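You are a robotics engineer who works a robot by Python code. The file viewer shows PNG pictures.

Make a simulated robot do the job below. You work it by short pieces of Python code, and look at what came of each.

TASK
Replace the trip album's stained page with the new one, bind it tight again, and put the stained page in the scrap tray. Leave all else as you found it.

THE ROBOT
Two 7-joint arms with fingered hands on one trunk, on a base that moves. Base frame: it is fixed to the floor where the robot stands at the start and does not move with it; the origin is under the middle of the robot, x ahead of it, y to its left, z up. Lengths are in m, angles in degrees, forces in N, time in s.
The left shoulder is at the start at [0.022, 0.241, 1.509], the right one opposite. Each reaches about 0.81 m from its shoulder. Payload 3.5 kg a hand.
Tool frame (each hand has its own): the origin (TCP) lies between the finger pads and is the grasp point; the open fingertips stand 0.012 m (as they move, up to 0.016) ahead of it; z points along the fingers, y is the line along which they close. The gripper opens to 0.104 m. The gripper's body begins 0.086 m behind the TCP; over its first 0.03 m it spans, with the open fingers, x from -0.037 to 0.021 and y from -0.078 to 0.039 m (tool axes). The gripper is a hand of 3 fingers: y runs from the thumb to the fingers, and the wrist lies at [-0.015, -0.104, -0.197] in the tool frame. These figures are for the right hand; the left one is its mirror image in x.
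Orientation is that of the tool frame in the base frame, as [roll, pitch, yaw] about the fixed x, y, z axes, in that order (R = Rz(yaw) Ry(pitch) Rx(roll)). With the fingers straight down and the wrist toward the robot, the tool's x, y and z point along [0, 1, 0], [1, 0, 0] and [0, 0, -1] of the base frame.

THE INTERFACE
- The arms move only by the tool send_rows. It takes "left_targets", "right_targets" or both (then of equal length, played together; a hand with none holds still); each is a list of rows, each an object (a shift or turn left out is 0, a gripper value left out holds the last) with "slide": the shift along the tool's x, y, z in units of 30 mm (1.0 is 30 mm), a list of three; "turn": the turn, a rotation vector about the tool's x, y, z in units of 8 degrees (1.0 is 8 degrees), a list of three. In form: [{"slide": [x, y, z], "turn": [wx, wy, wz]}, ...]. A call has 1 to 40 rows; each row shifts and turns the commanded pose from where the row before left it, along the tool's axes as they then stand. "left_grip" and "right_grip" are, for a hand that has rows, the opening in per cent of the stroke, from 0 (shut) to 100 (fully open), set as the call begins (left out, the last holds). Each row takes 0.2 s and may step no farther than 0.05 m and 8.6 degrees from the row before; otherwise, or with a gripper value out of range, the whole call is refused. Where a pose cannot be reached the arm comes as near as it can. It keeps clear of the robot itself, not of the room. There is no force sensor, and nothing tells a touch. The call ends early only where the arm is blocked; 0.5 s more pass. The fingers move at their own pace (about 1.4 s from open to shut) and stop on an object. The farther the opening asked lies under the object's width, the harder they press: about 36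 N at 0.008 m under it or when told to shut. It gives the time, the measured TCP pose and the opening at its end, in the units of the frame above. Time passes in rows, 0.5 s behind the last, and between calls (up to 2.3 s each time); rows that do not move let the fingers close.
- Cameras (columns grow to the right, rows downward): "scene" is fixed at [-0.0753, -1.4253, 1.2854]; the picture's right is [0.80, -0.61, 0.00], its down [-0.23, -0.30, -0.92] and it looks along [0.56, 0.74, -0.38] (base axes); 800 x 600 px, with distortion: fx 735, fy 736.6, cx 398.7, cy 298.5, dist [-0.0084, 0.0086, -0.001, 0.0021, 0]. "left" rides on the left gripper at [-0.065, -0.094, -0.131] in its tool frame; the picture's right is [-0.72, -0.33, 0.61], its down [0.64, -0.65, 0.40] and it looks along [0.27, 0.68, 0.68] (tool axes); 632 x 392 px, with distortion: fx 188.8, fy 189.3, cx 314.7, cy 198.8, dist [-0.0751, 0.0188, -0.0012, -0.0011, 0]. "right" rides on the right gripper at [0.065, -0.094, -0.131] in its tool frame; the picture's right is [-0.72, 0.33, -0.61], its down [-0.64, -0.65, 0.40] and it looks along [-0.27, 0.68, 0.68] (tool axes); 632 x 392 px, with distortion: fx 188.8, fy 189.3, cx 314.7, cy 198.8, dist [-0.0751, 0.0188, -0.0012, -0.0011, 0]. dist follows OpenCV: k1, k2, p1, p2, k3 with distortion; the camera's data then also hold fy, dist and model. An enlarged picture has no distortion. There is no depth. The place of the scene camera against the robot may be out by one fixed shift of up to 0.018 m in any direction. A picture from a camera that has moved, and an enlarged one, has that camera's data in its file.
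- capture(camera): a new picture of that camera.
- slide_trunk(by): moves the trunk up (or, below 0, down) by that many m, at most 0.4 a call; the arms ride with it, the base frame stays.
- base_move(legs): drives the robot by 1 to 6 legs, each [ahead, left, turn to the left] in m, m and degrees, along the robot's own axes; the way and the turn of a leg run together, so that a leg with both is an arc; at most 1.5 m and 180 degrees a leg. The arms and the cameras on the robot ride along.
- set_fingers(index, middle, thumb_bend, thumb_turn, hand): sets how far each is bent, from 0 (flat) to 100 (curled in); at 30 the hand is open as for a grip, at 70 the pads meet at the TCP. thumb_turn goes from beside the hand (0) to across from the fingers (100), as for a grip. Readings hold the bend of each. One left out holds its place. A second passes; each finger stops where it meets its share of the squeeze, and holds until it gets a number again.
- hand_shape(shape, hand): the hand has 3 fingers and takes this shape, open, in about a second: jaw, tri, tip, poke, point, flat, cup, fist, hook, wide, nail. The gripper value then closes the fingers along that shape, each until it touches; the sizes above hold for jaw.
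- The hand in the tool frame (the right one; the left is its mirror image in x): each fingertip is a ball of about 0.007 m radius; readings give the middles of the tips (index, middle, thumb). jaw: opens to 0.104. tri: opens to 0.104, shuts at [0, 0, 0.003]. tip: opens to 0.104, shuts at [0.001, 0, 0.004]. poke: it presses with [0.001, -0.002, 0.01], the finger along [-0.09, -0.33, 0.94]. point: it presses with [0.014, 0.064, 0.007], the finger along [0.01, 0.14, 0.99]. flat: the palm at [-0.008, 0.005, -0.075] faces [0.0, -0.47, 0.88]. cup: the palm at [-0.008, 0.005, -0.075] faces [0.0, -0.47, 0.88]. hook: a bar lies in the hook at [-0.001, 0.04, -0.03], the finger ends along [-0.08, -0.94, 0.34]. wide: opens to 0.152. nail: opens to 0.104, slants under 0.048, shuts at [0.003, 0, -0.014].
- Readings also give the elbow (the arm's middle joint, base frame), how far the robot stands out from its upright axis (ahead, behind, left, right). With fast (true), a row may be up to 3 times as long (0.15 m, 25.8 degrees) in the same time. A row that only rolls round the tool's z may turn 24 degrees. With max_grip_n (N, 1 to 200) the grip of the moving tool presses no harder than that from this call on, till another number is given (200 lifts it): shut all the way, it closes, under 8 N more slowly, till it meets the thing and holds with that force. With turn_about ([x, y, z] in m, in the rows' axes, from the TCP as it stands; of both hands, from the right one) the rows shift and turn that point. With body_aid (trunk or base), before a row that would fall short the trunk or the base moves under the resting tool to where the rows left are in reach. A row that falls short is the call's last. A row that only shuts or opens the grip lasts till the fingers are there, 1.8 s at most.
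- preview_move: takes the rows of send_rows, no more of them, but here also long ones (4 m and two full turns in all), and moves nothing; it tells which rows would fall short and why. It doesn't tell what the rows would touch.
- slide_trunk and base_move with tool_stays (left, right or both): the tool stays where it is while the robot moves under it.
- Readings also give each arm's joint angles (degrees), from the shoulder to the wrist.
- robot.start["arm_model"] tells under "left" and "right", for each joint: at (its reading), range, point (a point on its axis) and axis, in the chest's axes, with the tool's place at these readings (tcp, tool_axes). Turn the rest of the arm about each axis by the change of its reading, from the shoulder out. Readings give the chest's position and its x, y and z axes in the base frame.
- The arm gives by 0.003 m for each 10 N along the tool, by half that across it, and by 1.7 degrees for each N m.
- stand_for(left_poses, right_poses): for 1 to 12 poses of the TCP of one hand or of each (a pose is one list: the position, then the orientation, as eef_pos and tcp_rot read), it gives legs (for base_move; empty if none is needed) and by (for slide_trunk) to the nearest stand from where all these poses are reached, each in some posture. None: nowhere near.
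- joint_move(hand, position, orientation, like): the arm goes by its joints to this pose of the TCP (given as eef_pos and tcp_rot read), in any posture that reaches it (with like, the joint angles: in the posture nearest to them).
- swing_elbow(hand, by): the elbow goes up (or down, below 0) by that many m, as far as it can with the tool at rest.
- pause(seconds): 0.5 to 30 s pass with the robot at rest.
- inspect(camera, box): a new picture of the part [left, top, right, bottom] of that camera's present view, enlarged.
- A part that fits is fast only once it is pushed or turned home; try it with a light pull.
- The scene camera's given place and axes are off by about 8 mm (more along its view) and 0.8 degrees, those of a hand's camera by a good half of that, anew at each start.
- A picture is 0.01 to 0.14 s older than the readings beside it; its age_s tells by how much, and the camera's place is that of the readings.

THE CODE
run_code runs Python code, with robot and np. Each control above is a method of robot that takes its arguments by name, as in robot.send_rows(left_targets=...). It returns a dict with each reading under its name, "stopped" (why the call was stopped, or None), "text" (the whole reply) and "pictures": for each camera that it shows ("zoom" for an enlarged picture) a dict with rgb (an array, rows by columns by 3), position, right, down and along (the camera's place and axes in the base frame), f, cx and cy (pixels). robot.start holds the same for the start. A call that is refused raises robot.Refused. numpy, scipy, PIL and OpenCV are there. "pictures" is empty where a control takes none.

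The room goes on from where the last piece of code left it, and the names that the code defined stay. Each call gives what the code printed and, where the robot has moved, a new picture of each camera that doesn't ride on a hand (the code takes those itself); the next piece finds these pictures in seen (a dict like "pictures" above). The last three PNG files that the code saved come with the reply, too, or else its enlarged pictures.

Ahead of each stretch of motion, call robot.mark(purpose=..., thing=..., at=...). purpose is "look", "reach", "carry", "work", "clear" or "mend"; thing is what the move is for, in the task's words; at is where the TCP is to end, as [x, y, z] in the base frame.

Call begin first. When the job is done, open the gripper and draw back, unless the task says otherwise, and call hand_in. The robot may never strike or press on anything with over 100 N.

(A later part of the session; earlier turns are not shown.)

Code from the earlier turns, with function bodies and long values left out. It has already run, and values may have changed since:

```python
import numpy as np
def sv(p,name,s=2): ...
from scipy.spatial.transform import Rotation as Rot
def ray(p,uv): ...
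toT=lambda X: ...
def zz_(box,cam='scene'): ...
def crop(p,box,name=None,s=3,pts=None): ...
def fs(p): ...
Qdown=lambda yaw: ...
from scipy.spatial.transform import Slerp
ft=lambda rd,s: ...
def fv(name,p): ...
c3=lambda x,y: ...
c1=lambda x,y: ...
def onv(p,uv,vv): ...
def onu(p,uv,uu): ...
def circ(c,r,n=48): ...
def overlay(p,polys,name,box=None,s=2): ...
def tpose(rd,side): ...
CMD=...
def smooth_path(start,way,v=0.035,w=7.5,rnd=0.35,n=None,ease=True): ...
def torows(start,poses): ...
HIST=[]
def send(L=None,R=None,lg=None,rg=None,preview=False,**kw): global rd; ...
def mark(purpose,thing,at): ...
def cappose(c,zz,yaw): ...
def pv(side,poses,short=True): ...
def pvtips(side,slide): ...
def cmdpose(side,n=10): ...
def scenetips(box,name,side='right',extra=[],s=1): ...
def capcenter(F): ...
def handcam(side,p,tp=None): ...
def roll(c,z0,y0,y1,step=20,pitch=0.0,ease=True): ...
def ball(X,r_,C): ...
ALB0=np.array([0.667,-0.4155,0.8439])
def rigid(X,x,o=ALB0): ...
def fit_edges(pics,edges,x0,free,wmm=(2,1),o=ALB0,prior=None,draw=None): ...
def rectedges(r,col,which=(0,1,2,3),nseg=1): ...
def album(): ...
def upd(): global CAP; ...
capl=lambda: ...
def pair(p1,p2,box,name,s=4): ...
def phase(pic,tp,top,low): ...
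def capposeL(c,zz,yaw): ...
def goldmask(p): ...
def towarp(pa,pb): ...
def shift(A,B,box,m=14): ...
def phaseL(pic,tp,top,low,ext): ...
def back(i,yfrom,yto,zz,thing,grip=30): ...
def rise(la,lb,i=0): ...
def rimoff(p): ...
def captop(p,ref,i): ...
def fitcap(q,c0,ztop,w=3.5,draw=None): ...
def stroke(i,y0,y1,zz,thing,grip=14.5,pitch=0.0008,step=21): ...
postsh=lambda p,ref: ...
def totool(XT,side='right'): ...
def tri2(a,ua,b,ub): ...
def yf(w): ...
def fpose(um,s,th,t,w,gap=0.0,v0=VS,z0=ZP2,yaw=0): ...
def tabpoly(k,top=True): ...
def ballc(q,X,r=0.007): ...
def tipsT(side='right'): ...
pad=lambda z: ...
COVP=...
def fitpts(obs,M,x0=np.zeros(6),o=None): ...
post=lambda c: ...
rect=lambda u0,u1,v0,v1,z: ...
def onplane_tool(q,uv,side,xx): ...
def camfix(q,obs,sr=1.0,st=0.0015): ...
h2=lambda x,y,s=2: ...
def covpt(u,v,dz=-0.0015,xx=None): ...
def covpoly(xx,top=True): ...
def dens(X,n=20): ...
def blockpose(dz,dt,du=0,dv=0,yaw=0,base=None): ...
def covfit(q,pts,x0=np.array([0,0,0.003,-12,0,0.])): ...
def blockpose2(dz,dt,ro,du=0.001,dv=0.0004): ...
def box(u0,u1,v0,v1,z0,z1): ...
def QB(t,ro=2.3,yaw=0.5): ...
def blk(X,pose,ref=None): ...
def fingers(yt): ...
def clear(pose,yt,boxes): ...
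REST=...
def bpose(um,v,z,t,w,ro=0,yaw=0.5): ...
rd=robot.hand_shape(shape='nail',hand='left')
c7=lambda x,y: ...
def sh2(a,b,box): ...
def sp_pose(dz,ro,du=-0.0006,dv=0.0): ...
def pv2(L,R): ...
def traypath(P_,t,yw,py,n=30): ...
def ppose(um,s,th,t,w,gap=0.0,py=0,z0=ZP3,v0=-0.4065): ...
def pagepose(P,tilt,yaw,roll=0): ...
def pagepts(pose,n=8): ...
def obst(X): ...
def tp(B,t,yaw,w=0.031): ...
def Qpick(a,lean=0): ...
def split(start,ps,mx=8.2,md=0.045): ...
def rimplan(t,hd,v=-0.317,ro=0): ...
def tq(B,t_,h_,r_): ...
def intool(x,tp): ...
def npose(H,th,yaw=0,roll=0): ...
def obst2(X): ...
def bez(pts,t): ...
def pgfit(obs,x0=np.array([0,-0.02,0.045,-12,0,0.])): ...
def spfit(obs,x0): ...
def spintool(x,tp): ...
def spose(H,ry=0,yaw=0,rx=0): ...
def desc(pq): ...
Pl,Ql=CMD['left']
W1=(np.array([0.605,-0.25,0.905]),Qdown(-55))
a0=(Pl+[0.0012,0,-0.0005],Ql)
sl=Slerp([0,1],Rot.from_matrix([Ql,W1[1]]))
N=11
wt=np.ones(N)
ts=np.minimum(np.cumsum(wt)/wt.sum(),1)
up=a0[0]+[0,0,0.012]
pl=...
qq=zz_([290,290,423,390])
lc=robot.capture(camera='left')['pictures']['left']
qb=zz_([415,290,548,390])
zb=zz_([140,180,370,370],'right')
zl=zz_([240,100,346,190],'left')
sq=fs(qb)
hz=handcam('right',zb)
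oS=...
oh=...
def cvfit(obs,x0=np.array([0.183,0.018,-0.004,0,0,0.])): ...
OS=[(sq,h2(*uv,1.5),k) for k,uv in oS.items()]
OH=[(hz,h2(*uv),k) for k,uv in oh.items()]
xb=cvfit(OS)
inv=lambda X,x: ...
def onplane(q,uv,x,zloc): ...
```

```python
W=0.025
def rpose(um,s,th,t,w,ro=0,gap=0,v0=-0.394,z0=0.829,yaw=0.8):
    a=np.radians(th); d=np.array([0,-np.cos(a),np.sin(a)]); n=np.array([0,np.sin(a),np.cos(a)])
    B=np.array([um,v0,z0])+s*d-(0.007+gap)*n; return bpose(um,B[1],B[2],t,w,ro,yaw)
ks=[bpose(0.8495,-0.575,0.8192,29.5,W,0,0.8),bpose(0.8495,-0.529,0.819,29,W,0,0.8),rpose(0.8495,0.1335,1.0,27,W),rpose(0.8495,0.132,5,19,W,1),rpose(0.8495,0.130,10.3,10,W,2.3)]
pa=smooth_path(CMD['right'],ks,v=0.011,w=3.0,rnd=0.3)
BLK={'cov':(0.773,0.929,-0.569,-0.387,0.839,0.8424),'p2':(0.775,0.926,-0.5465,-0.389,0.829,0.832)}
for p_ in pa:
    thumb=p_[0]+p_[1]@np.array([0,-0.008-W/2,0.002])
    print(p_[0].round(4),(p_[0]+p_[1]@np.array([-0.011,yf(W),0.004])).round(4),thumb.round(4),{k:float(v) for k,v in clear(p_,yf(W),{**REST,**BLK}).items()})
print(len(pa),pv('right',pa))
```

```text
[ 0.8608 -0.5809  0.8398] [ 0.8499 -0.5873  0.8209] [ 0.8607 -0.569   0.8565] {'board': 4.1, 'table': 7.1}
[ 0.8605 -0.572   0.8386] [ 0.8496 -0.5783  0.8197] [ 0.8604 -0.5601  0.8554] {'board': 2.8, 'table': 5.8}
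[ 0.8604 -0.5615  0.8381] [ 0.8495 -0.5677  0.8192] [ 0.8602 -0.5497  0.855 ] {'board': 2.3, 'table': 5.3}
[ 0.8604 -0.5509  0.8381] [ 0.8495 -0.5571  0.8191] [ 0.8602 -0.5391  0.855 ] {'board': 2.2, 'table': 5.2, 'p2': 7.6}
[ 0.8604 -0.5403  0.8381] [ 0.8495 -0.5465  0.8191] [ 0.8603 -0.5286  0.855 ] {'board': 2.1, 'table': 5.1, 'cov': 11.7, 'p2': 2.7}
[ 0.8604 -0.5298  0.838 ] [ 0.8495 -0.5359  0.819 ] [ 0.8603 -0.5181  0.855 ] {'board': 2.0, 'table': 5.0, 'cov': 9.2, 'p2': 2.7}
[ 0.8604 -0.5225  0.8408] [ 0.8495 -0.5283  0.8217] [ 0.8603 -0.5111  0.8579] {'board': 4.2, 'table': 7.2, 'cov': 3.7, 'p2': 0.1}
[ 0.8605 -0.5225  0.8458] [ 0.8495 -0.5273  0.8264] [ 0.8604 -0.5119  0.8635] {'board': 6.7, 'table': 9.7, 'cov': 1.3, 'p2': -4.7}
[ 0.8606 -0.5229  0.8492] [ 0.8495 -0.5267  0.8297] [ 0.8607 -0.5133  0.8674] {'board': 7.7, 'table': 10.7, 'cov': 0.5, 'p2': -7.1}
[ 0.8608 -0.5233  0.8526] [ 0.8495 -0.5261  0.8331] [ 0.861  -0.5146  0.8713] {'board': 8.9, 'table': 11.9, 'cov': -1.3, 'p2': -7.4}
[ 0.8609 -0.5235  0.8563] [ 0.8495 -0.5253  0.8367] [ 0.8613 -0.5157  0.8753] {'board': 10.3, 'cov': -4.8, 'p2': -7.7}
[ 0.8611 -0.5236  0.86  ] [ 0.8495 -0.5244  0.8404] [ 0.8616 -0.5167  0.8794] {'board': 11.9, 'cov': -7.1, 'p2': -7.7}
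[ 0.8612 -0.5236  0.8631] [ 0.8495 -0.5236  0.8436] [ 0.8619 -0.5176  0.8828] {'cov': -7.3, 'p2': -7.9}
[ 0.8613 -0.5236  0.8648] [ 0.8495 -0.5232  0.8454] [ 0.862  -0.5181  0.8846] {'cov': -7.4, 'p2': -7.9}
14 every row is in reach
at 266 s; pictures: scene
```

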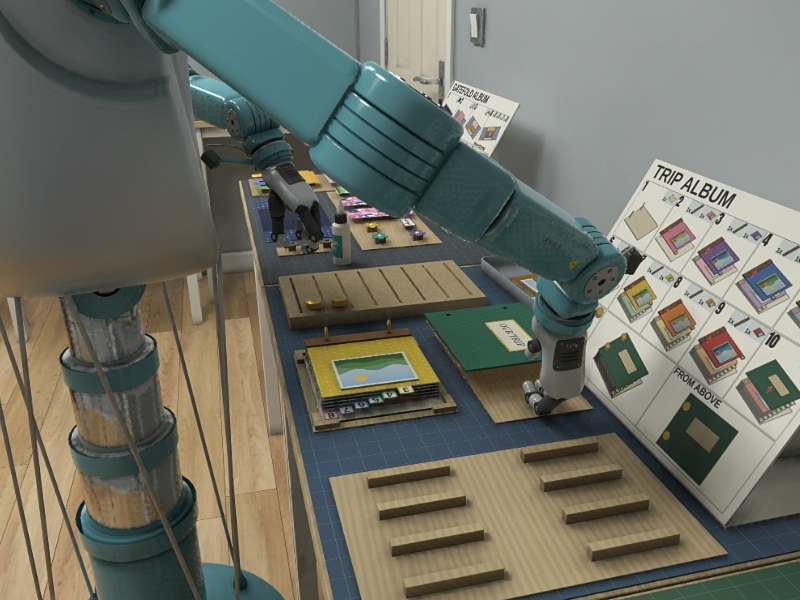

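```python
mark('reach','cover with pages 1 and 2',pa[-1][0])
send(R=pa)
qb2=zz_([415,270,548,370]); sv(qb2,'a.png',1.5)
zb2=zz_([200,130,420,330],'right'); sv(zb2,'b.png',2)
zl=zz_([240,90,346,180],'left'); sv(zl,'c.png',2)
```

```text
right t 269.6 at [ 0.8622 -0.5243  0.8656] err mm [ 0.9 -0.7  0.8] deg [-0.1  0.1  0.2] w 0.0249 q [33.4, 52.2, -55.1, 61.1, 118.2, -56.1, 84.9]
at 270 s; pictures: scene, a.png, b.png, c.png
```

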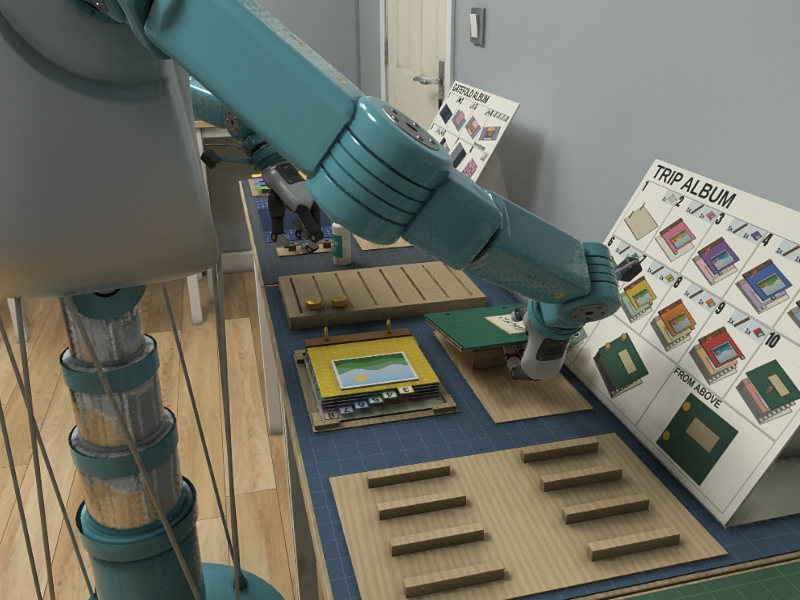

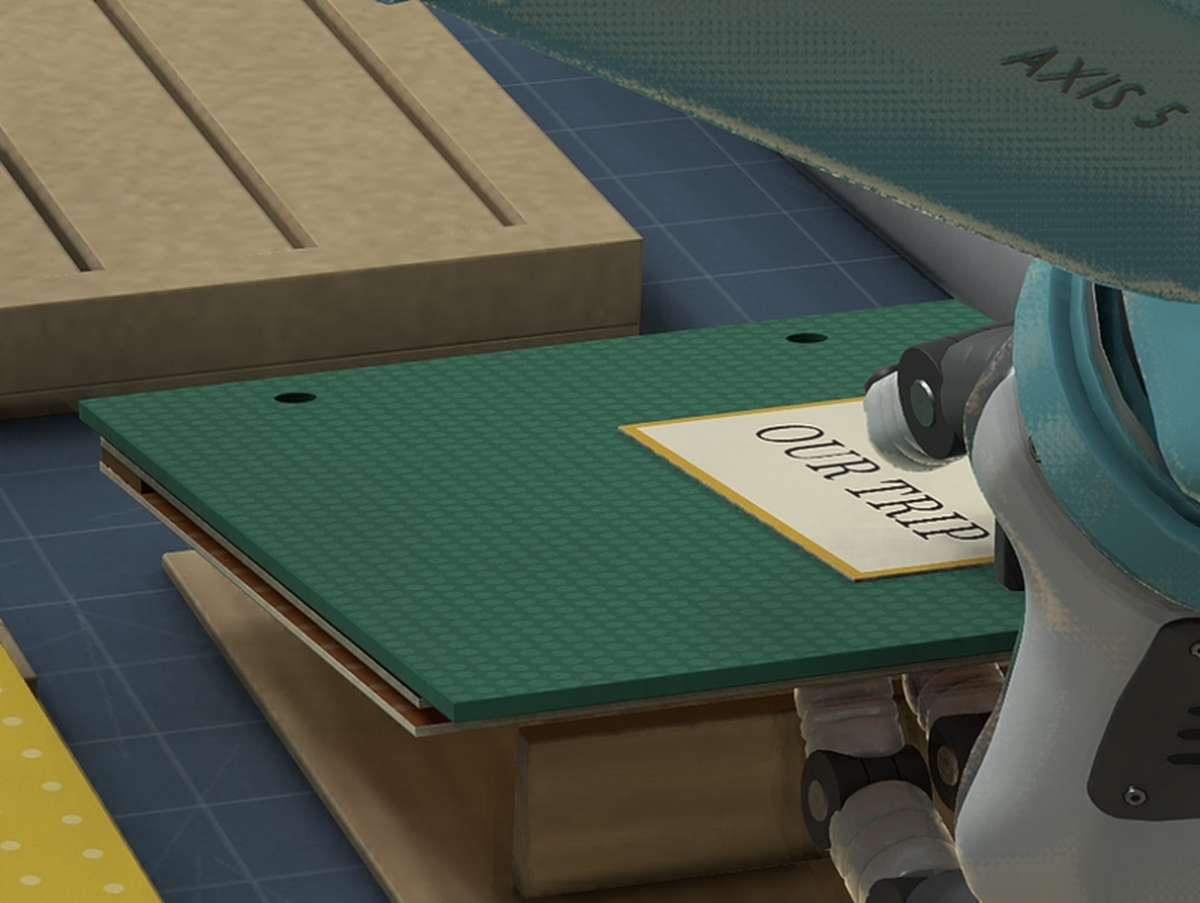

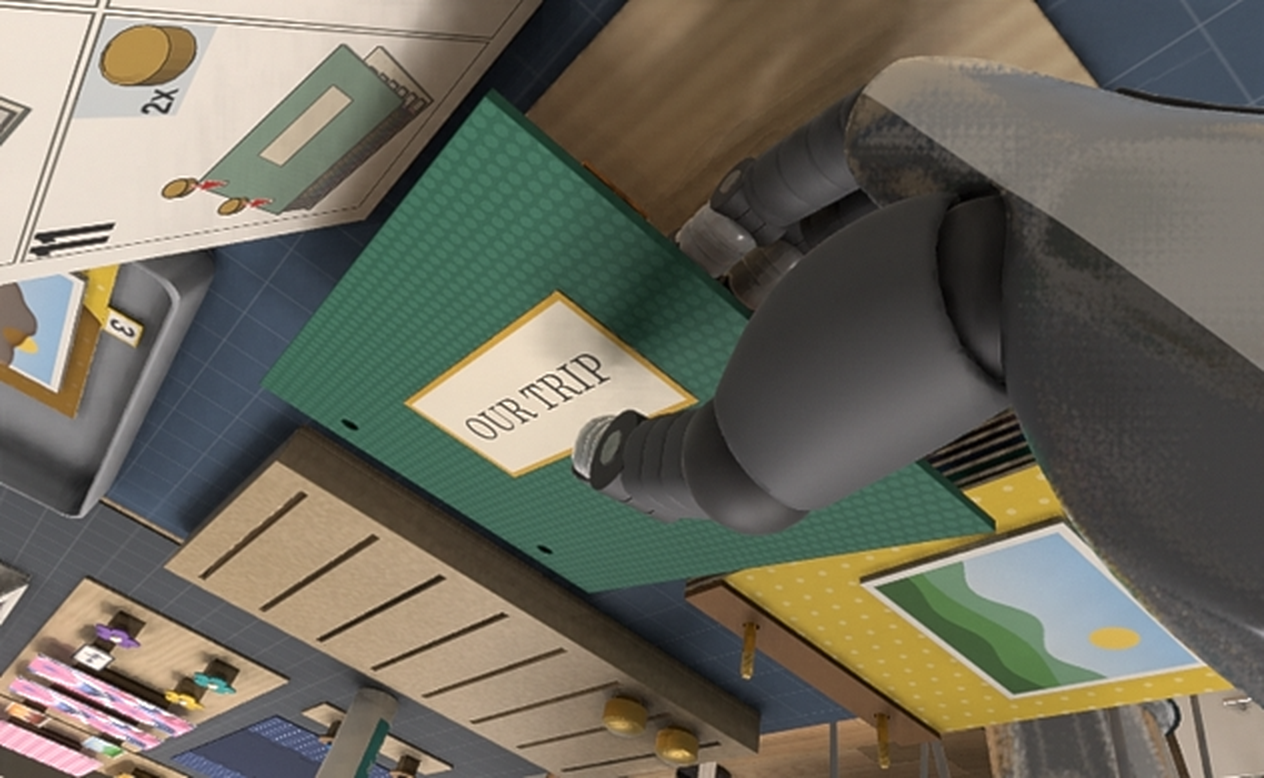

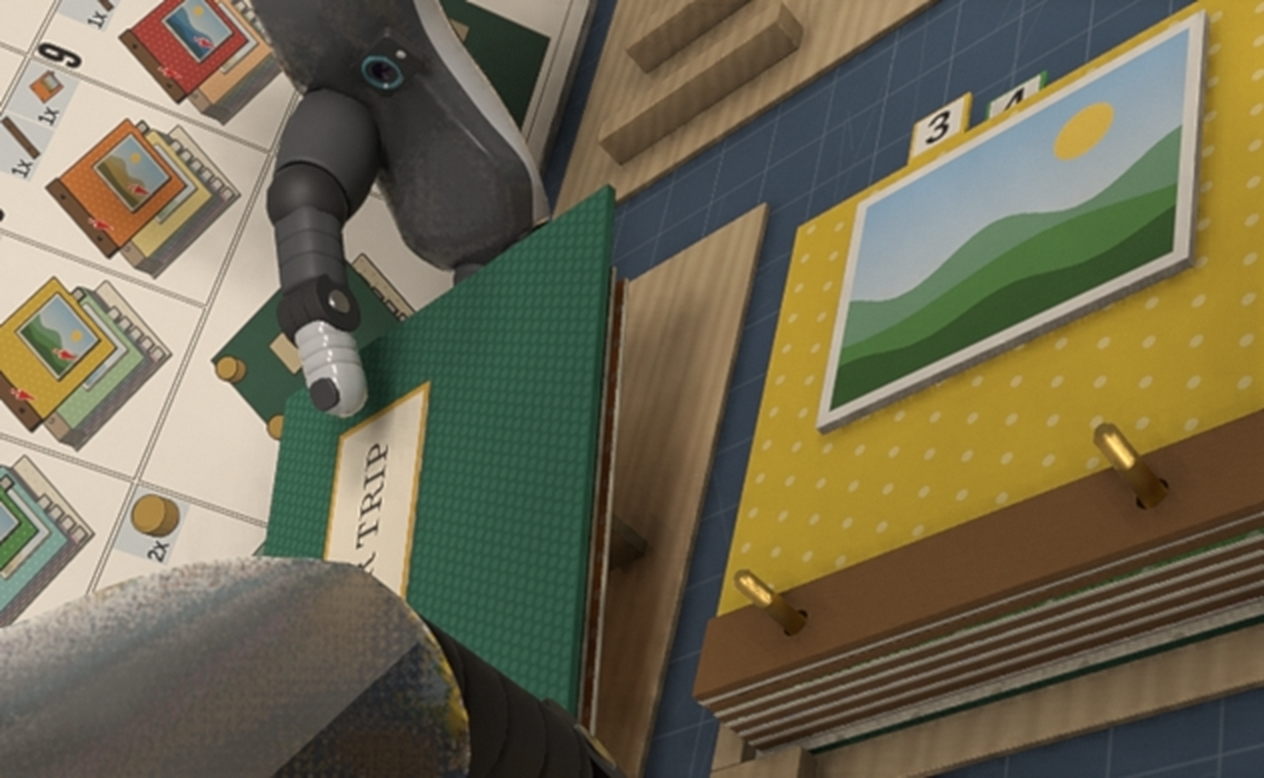

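```python
Pc,Qc=CMD['right']; c1=(Pc+Qc@np.array([0,0.003,0]),Qc)
mark('reach','cover with pages 1 and 2',c1[0])
send(R=[c1,c1,c1],rg=4,max_grip_n=40)
print(ft(rd,'right'))
qb3=zz_([415,270,548,370]); sv(qb3,'a.png',1.5)
zb3=zz_([200,130,420,330],'right'); sv(zb3,'b.png',2)
```

```text
right t 270.7 at [ 0.8612 -0.5234  0.8634] err mm [0.  0.7 1.5] deg [-0.2  0.1  0. ] w 0.014 q [33.4, 51.9, -55.1, 60.6, 118.1, -56.1, 84.7]
[[ 0.0069  0.0121  0.0037]
 [-0.0105  0.0136  0.0032]
 [ 0.     -0.0089  0.0016]]
at 272 s; pictures: scene, a.png, b.png
```

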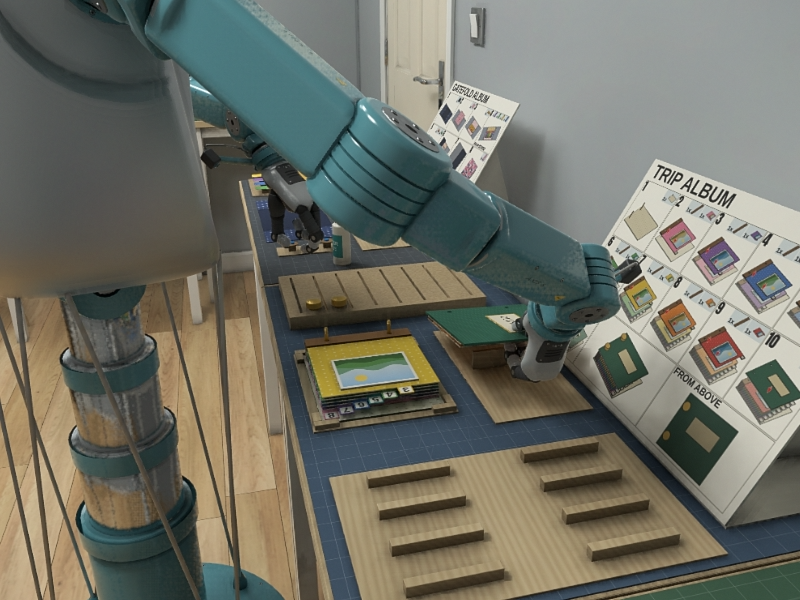

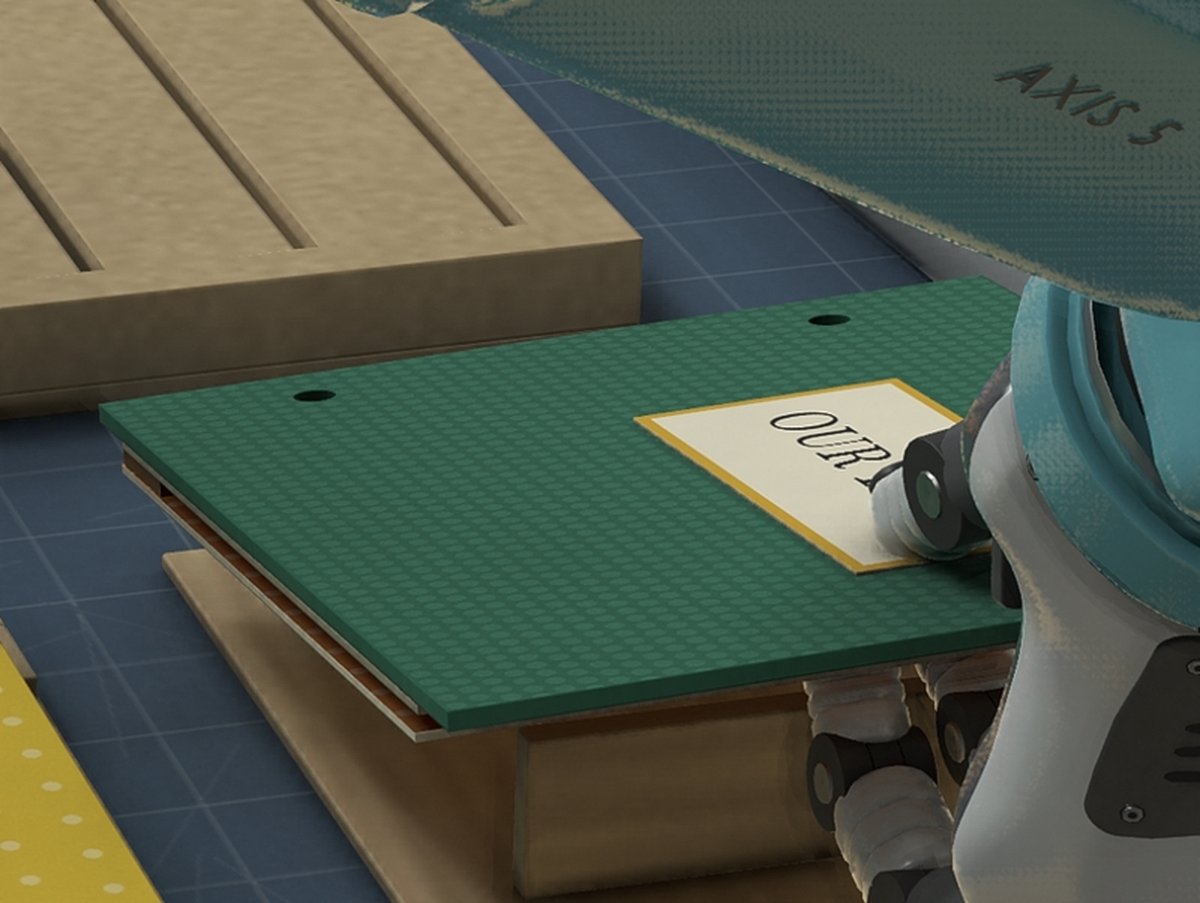

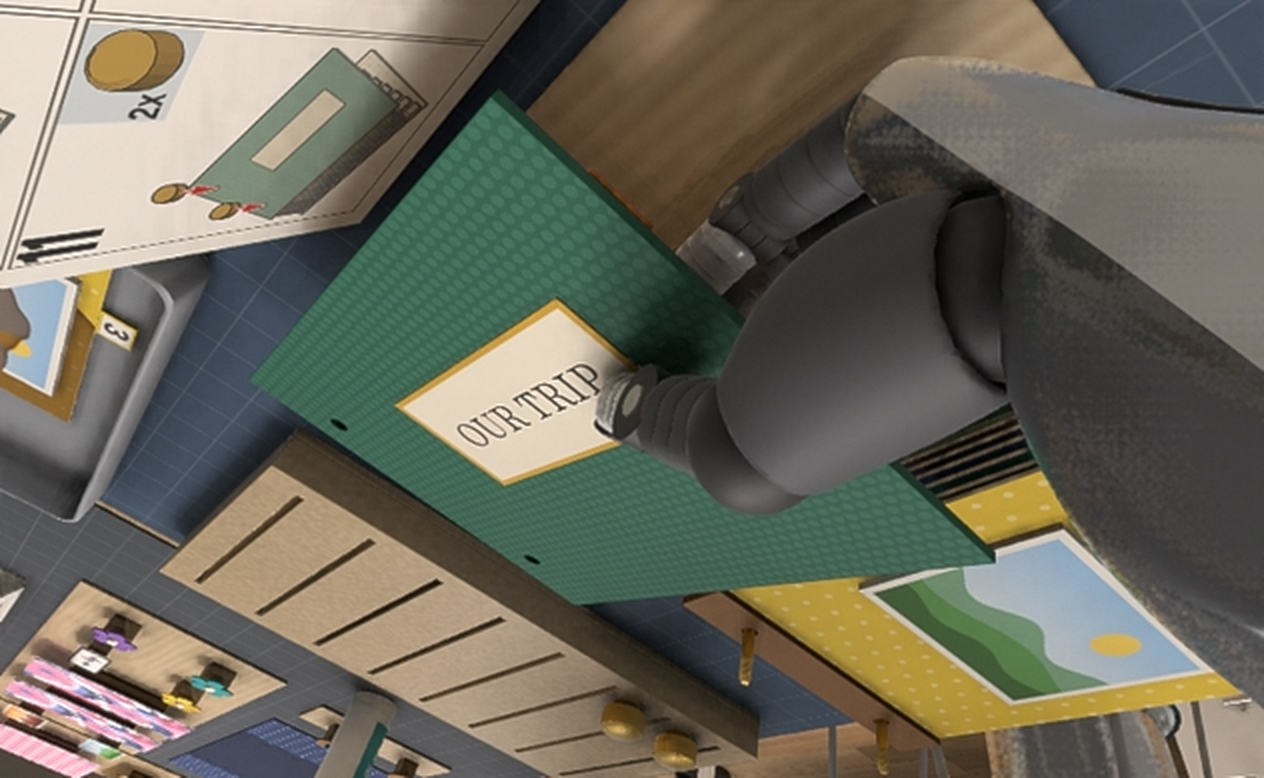

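```python
sq=fs(qb3); hz=handcam('right',zb3)
oS={'sn':(99,404),'fn':(447,714),'hn':(314,395),'hf':(829,320),'l4':(634,419),'l3':(897,378),'l1':(856,572)}
oh={'ff':(495,96),'sf':(251,381),'sn':(583,605),'fn':(995,563),'hf':(338,425),'hn':(532,559),'l2':(555,299),'l4':(505,485),'l3':(396,405)}
OS=[(sq,h2(*uv,1.5),k) for k,uv in oS.items()]; OH=[(hz,h2(*uv),k) for k,uv in oh.items()]
for o_ in (OH,OS+OH,OS): xb=cvfit(o_)
for nm,uv in [('p2 sn',(122,465)),('p2 fn',(414,736))]: print(nm,onplane(sq,h2(*uv,1.5),xb,0.8336).round(4))
crop(qb3,(60,260,140,350),'a.png',s=9); crop(qb3,(230,430,330,510),'b.png',s=9)
crop(qb2,(46,260,126,350),'c.png',s=9)
```

```text
tilt 9.93 roll 1.67 yaw -0.62 res [-0.9  0.8 -0.3 -0.4 -3.1  0.   0.8 -0.4  1.5  0.2  1.   0.4  0.7 -0.8  0.3  0.  -0.4  0. ] [('hn', array([ 0.8078, -0.3952,  0.8439])), ('hf', array([ 0.8978, -0.3962,  0.8413]))]
tilt 9.90 roll -1.51 yaw -0.32 res [-0.8 -3.1 -1.3 -4.3  0.3 -1.1  1.6  2.5 -2.1  0.2  0.3  3.1 -0.6  2.  -3.5  1.8 -5.8  3.  -0.5 -5.1  6.3 -8.5 -1.1  2.1  2.9 -2.8  1.4  0.5  1.2
 -0.9 -2.2  1.7] [('hn', array([ 0.809 , -0.3987,  0.8429])), ('hf', array([ 0.8989, -0.3992,  0.8452]))]
tilt 9.90 roll -2.24 yaw -0.10 res [-0.2  0.2  0.4 -0.8  0.7  0.5  1.1 -0.7 -2.  -0.4 -0.   0.1  0.   1.1] [('hn', array([ 0.8094, -0.3976,  0.8419])), ('hf', array([ 0.8993, -0.3978,  0.8455]))]
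p2 sn [ 0.5916 -0.405   0.8336]
p2 fn [ 0.5907 -0.5627  0.8336]
at 272 s; pictures: a.png, b.png, c.png
```

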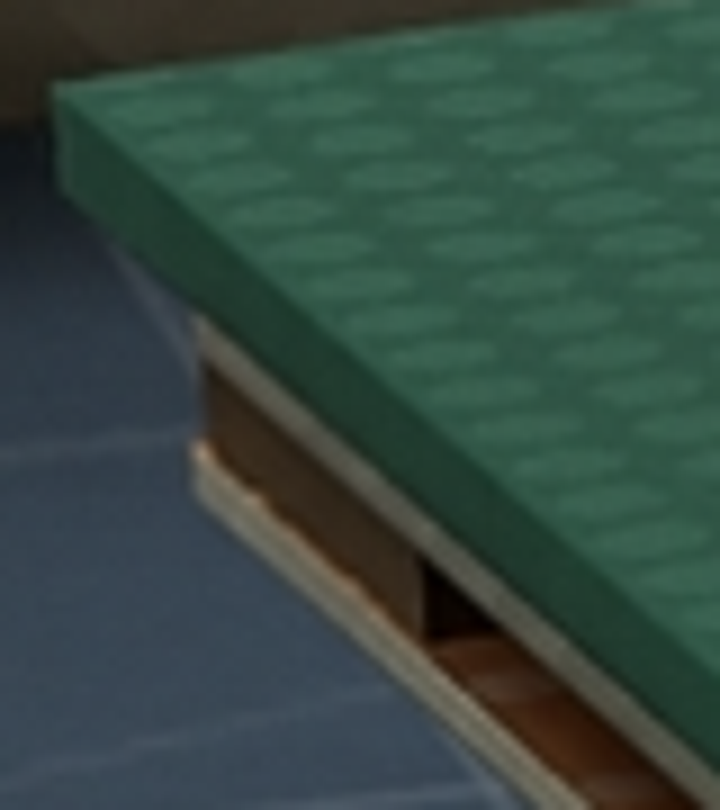

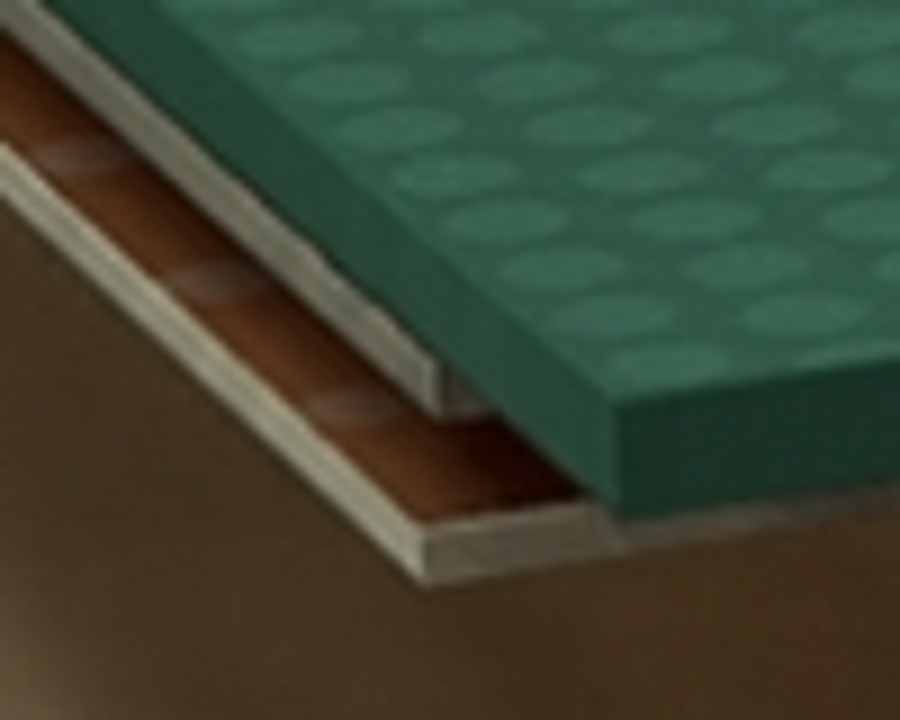

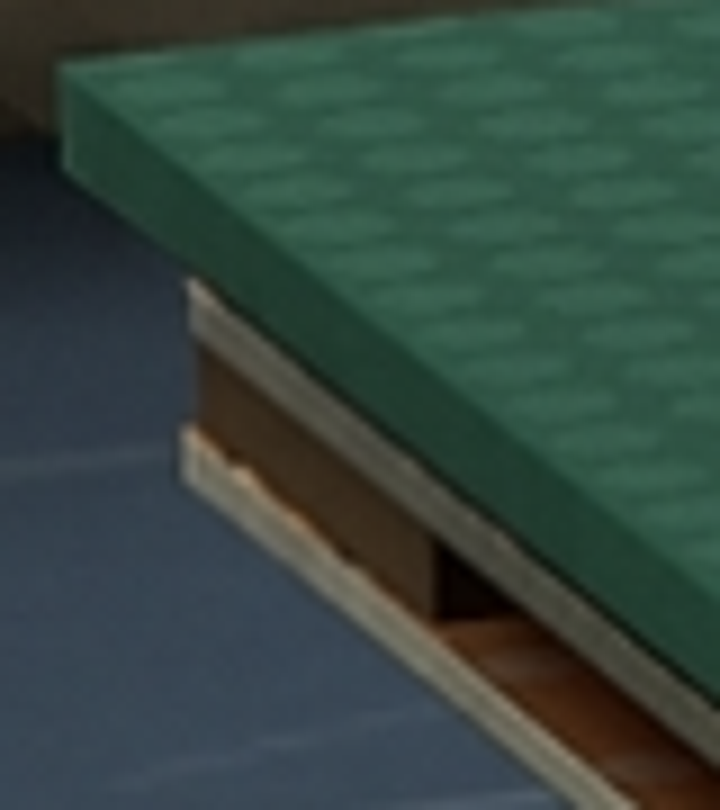

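```python
qb3=zz_([415,270,548,370]); sv(qb3,'a.png',1.5)
zb3=zz_([200,130,420,330],'right'); sv(zb3,'b.png',2)
```

```text
at 276 s; pictures: a.png, b.png
```

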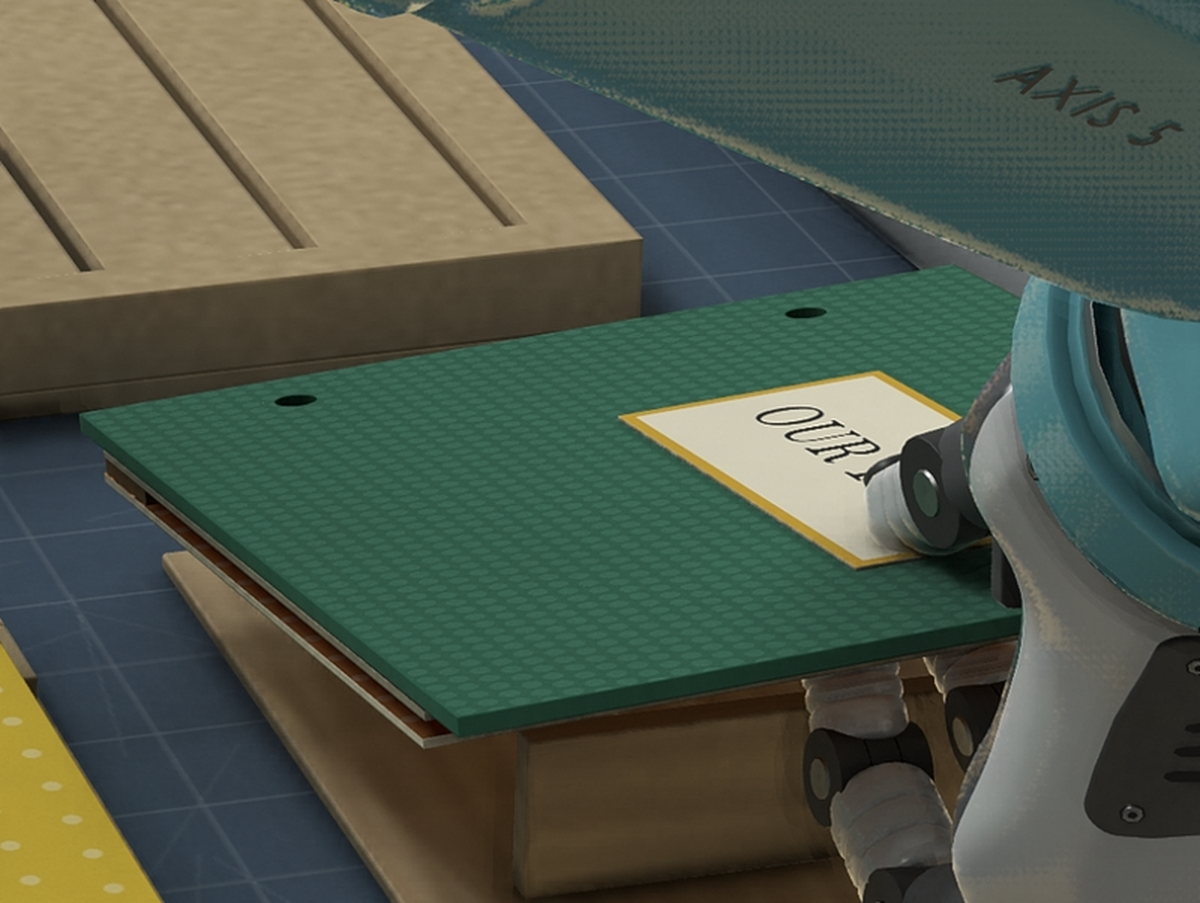

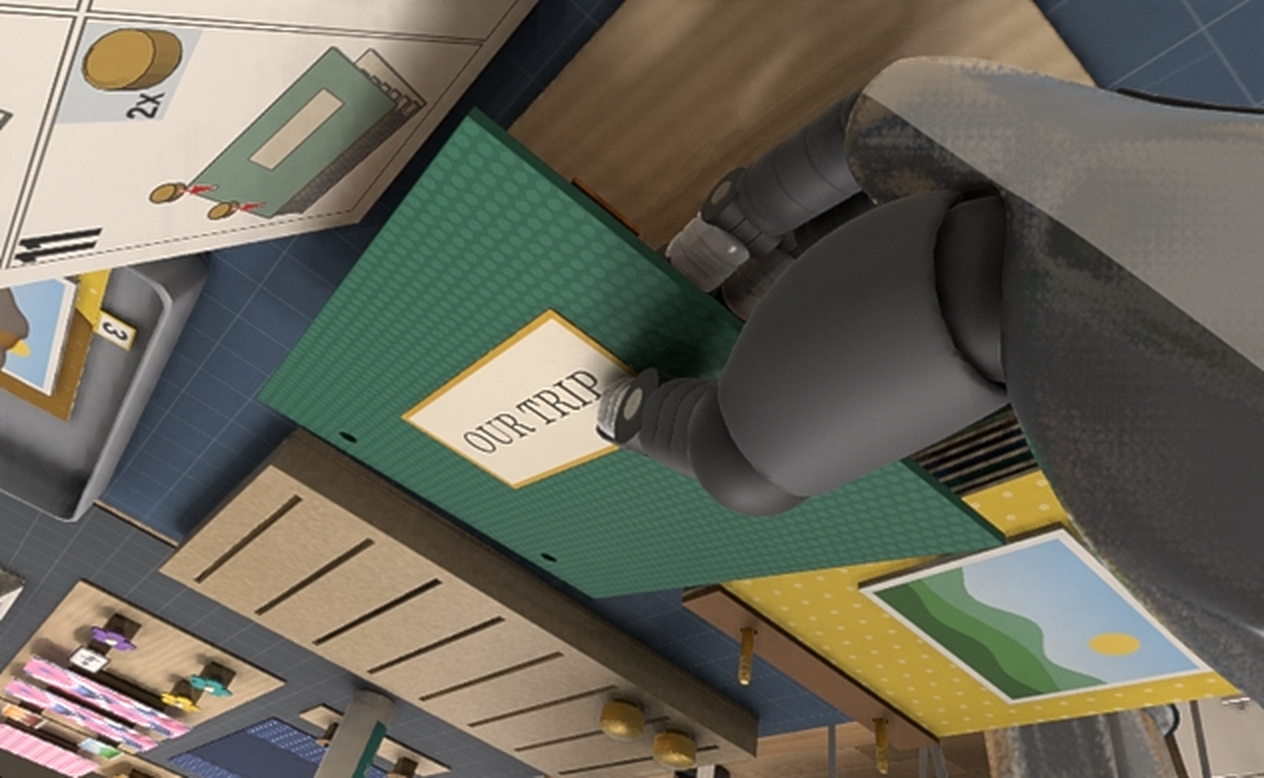

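```python
ser=[]
for i in range(6):
    r_=robot.inspect(camera='scene',box=[415,270,548,370]); q_=r_['pictures']['zoom']; ser.append(q_)
    print(r_.get('clock'),sh2(qb3,q_,[178,257,216,277]),sh2(qb3,q_,[518,199,556,219]),sh2(qb3,q_,[285,465,325,505]),r_.get('right_width'),r_.get('right_fingertips'))
sv(ser[-1],'a.png',1.5)
```

```text
None [-5.42 -0.1   0.95] [11.22 -1.94  0.3 ] [-6.61  6.02  0.29] None None
None [-5.42 -0.1   0.95] [-14.     2.07   0.3 ] [-6.63  5.99  0.29] None None
None [-5.53 -0.2   0.94] [-14.     1.88   0.31] [-6.77  5.69  0.28] None None
None [-5.32 -3.19  0.93] [-14.     1.99   0.31] [-14.     1.65   0.31] None None
None [-5.24  0.06  0.95] [-14.     1.98   0.29] [-14.     5.71   0.3 ] None None
None [ -5.11 -14.     0.9 ] [-4.41 14.    0.38] [ 2.15 -9.78  0.32] None None
at 279 s; pictures: a.png
```

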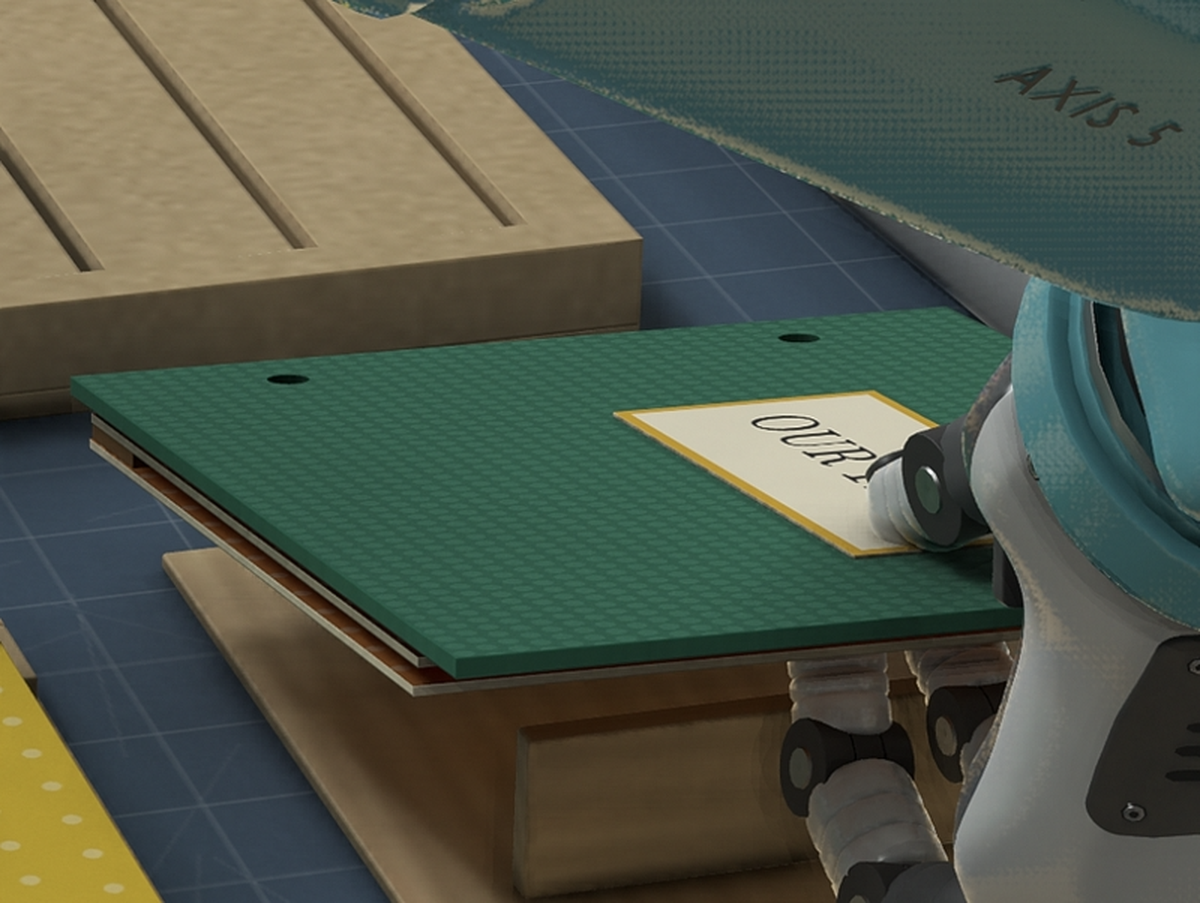

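```python
for i in (70,71,72,73,74,75): print(i,HIST[i][1]['right_fingertips'],HIST[i][1]['right_bend'])
send(R=[CMD['right']],max_grip_n=200); print(ft(rd,'right').ravel(),rd['right_bend'])
def holes_scene(q,guess):
    g=q['rgb'].astype(float).sum(2); out=[]
    for (x_,y_) in guess:
        x0_,y0_=int(x_-35),int(y_-28); sub=g[y0_:y0_+56,x0_:x0_+70]; m=(sub<60)
        from scipy import ndimage as ni
        l,n=ni.label(m); 
        if n==0: out.append((np.nan,np.nan)); continue
        k=np.argmax(ni.sum(m,l,range(1,n+1)))+1; cy,cx=ni.center_of_mass(l==k); out.append((x0_+cx,y0_+cy))
    return np.round(out,1)
for i in range(6):
    r_=robot.inspect(camera='scene',box=[415,270,548,370]); q_=r_['pictures']['zoom']
    print(holes_scene(q_,[(197,262),(537,218)]).ravel(),r_['text'][:60])
sv(q_,'a.png',1.5)
```

```text
70 [[0.0055, 0.0161, 0.004], [-0.0107, 0.0159, 0.0043], [-0.0005, -0.0179, 0.003]] [62.0, 63.0, 63.0, 100.0]
71 [[0.0062, 0.0114, 0.0039], [-0.0111, 0.0116, 0.0026], [0.0, -0.0085, 0.0018]] [67.0, 67.0, 66.0, 100.0]
72 [[0.0045, 0.0112, 0.0046], [-0.0113, 0.0132, 0.0037], [-0.0021, -0.01, 0.0022]] [68.0, 67.0, 66.0, 100.0]
73 [[0.0045, 0.01, 0.0039], [-0.011, 0.0121, 0.0023], [-0.0009, -0.0111, 0.0021]] [68.0, 68.0, 66.0, 100.0]
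74 [[0.0064, 0.0105, 0.0052], [-0.0106, 0.011, 0.0027], [0.0, -0.0113, 0.0021]] [68.0, 68.0, 66.0, 100.0]
75 [[0.0068, 0.011, 0.0039], [-0.0104, 0.0119, 0.0031], [0.0002, -0.01, 0.0018]] [67.0, 67.0, 66.0, 100.0]
right t 281.9 at [ 0.861  -0.5234  0.8636] err mm [-0.1  0.8  1.7] deg [-0.2  0.1  0.2] w 0.0125 q [33.4, 51.9, -55.0, 60.4, 118.2, -56.2, 84.5]
[ 0.0135  0.0096  0.0022 -0.0108  0.0118  0.0014  0.001  -0.0102  0.0006] [69.0, 69.0, 65.0, 100.0]
[188.8 269.5 523.2 202.5] 6.02 times; it has an f, cx and cy of its own
[179.  270.  513.  221.8] 6.02 times; it has an f, cx and cy of its own
[170.6 272.6 505.3 220. ] 6.02 times; it has an f, cx and cy of its own
[173.1 271.9 508.  219.1] 6.02 times; it has an f, cx and cy of its own
[173.1 268.4 507.8 226.5] 6.02 times; it has an f, cx and cy of its own
[173.4 270.8 507.5 226.1] 6.02 times; it has an f, cx and cy of its own
at 283 s; pictures: scene, a.png
```

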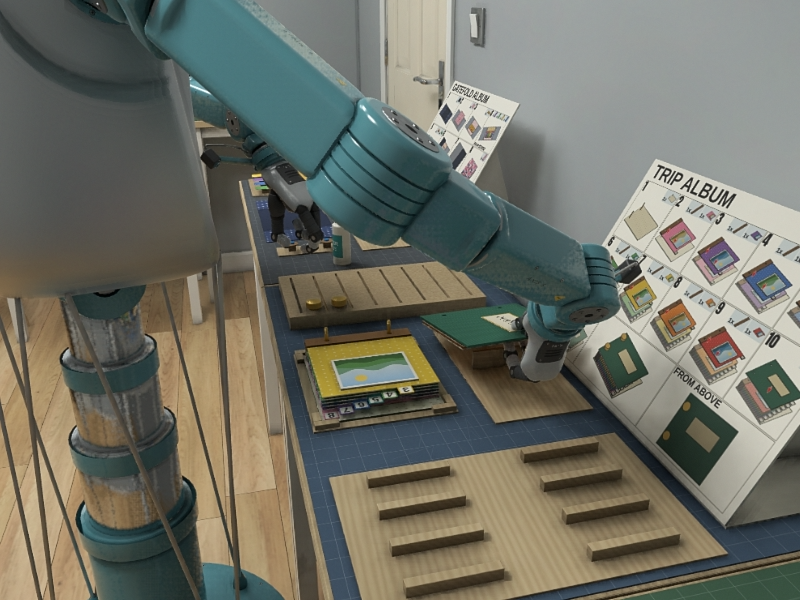

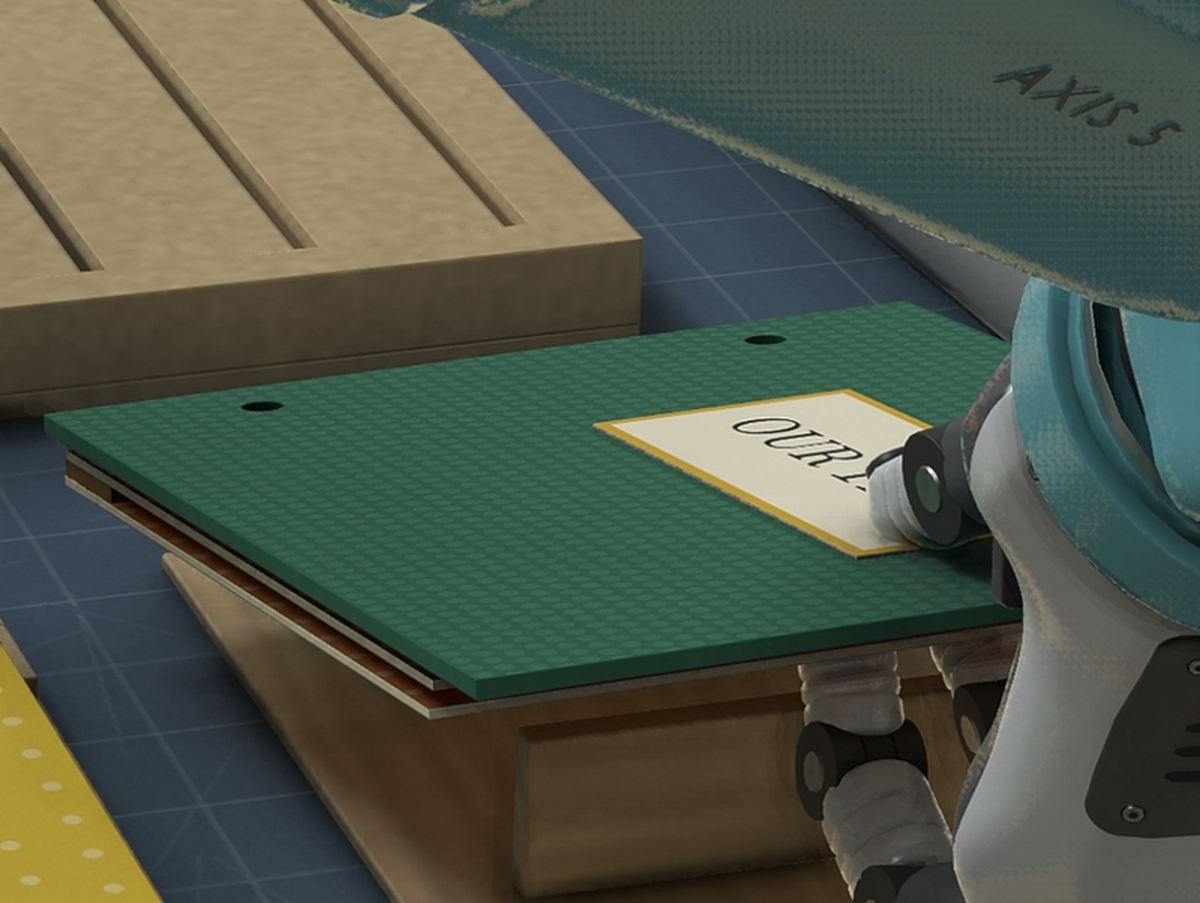

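```python
mark('mend','cover with pages 1 and 2',CMD['right'][0])
send(R=[CMD['right']]*2,rg=15); print(ft(rd,'right').ravel(),rd['right_bend'])
for i in range(2):
    r_=robot.inspect(camera='scene',box=[405,270,538,370]); qb4=r_['pictures']['zoom']
    print(holes_scene(qb4,[(240,268),(572,222)]).ravel())
sv(qb4,'a.png',1.5)
zb4=zz_([200,130,420,330],'right'); sv(zb4,'b.png',2)
```

```text
right t 284.4 at [ 0.8612 -0.5235  0.8636] err mm [0.1 0.6 1.7] deg [-0.1  0.  -0.1] w 0.0176 q [33.4, 51.9, -55.0, 60.5, 118.2, -56.1, 84.6]
[ 0.0101  0.0129  0.003  -0.0107  0.0145  0.0025  0.0003 -0.0134  0.0017] [66.0, 67.0, 64.0, 100.0]
[233.  270.1 566.9 225.8]
[232.9 270.1 567.1 225.8]
at 284 s; pictures: scene, a.png, b.png
```

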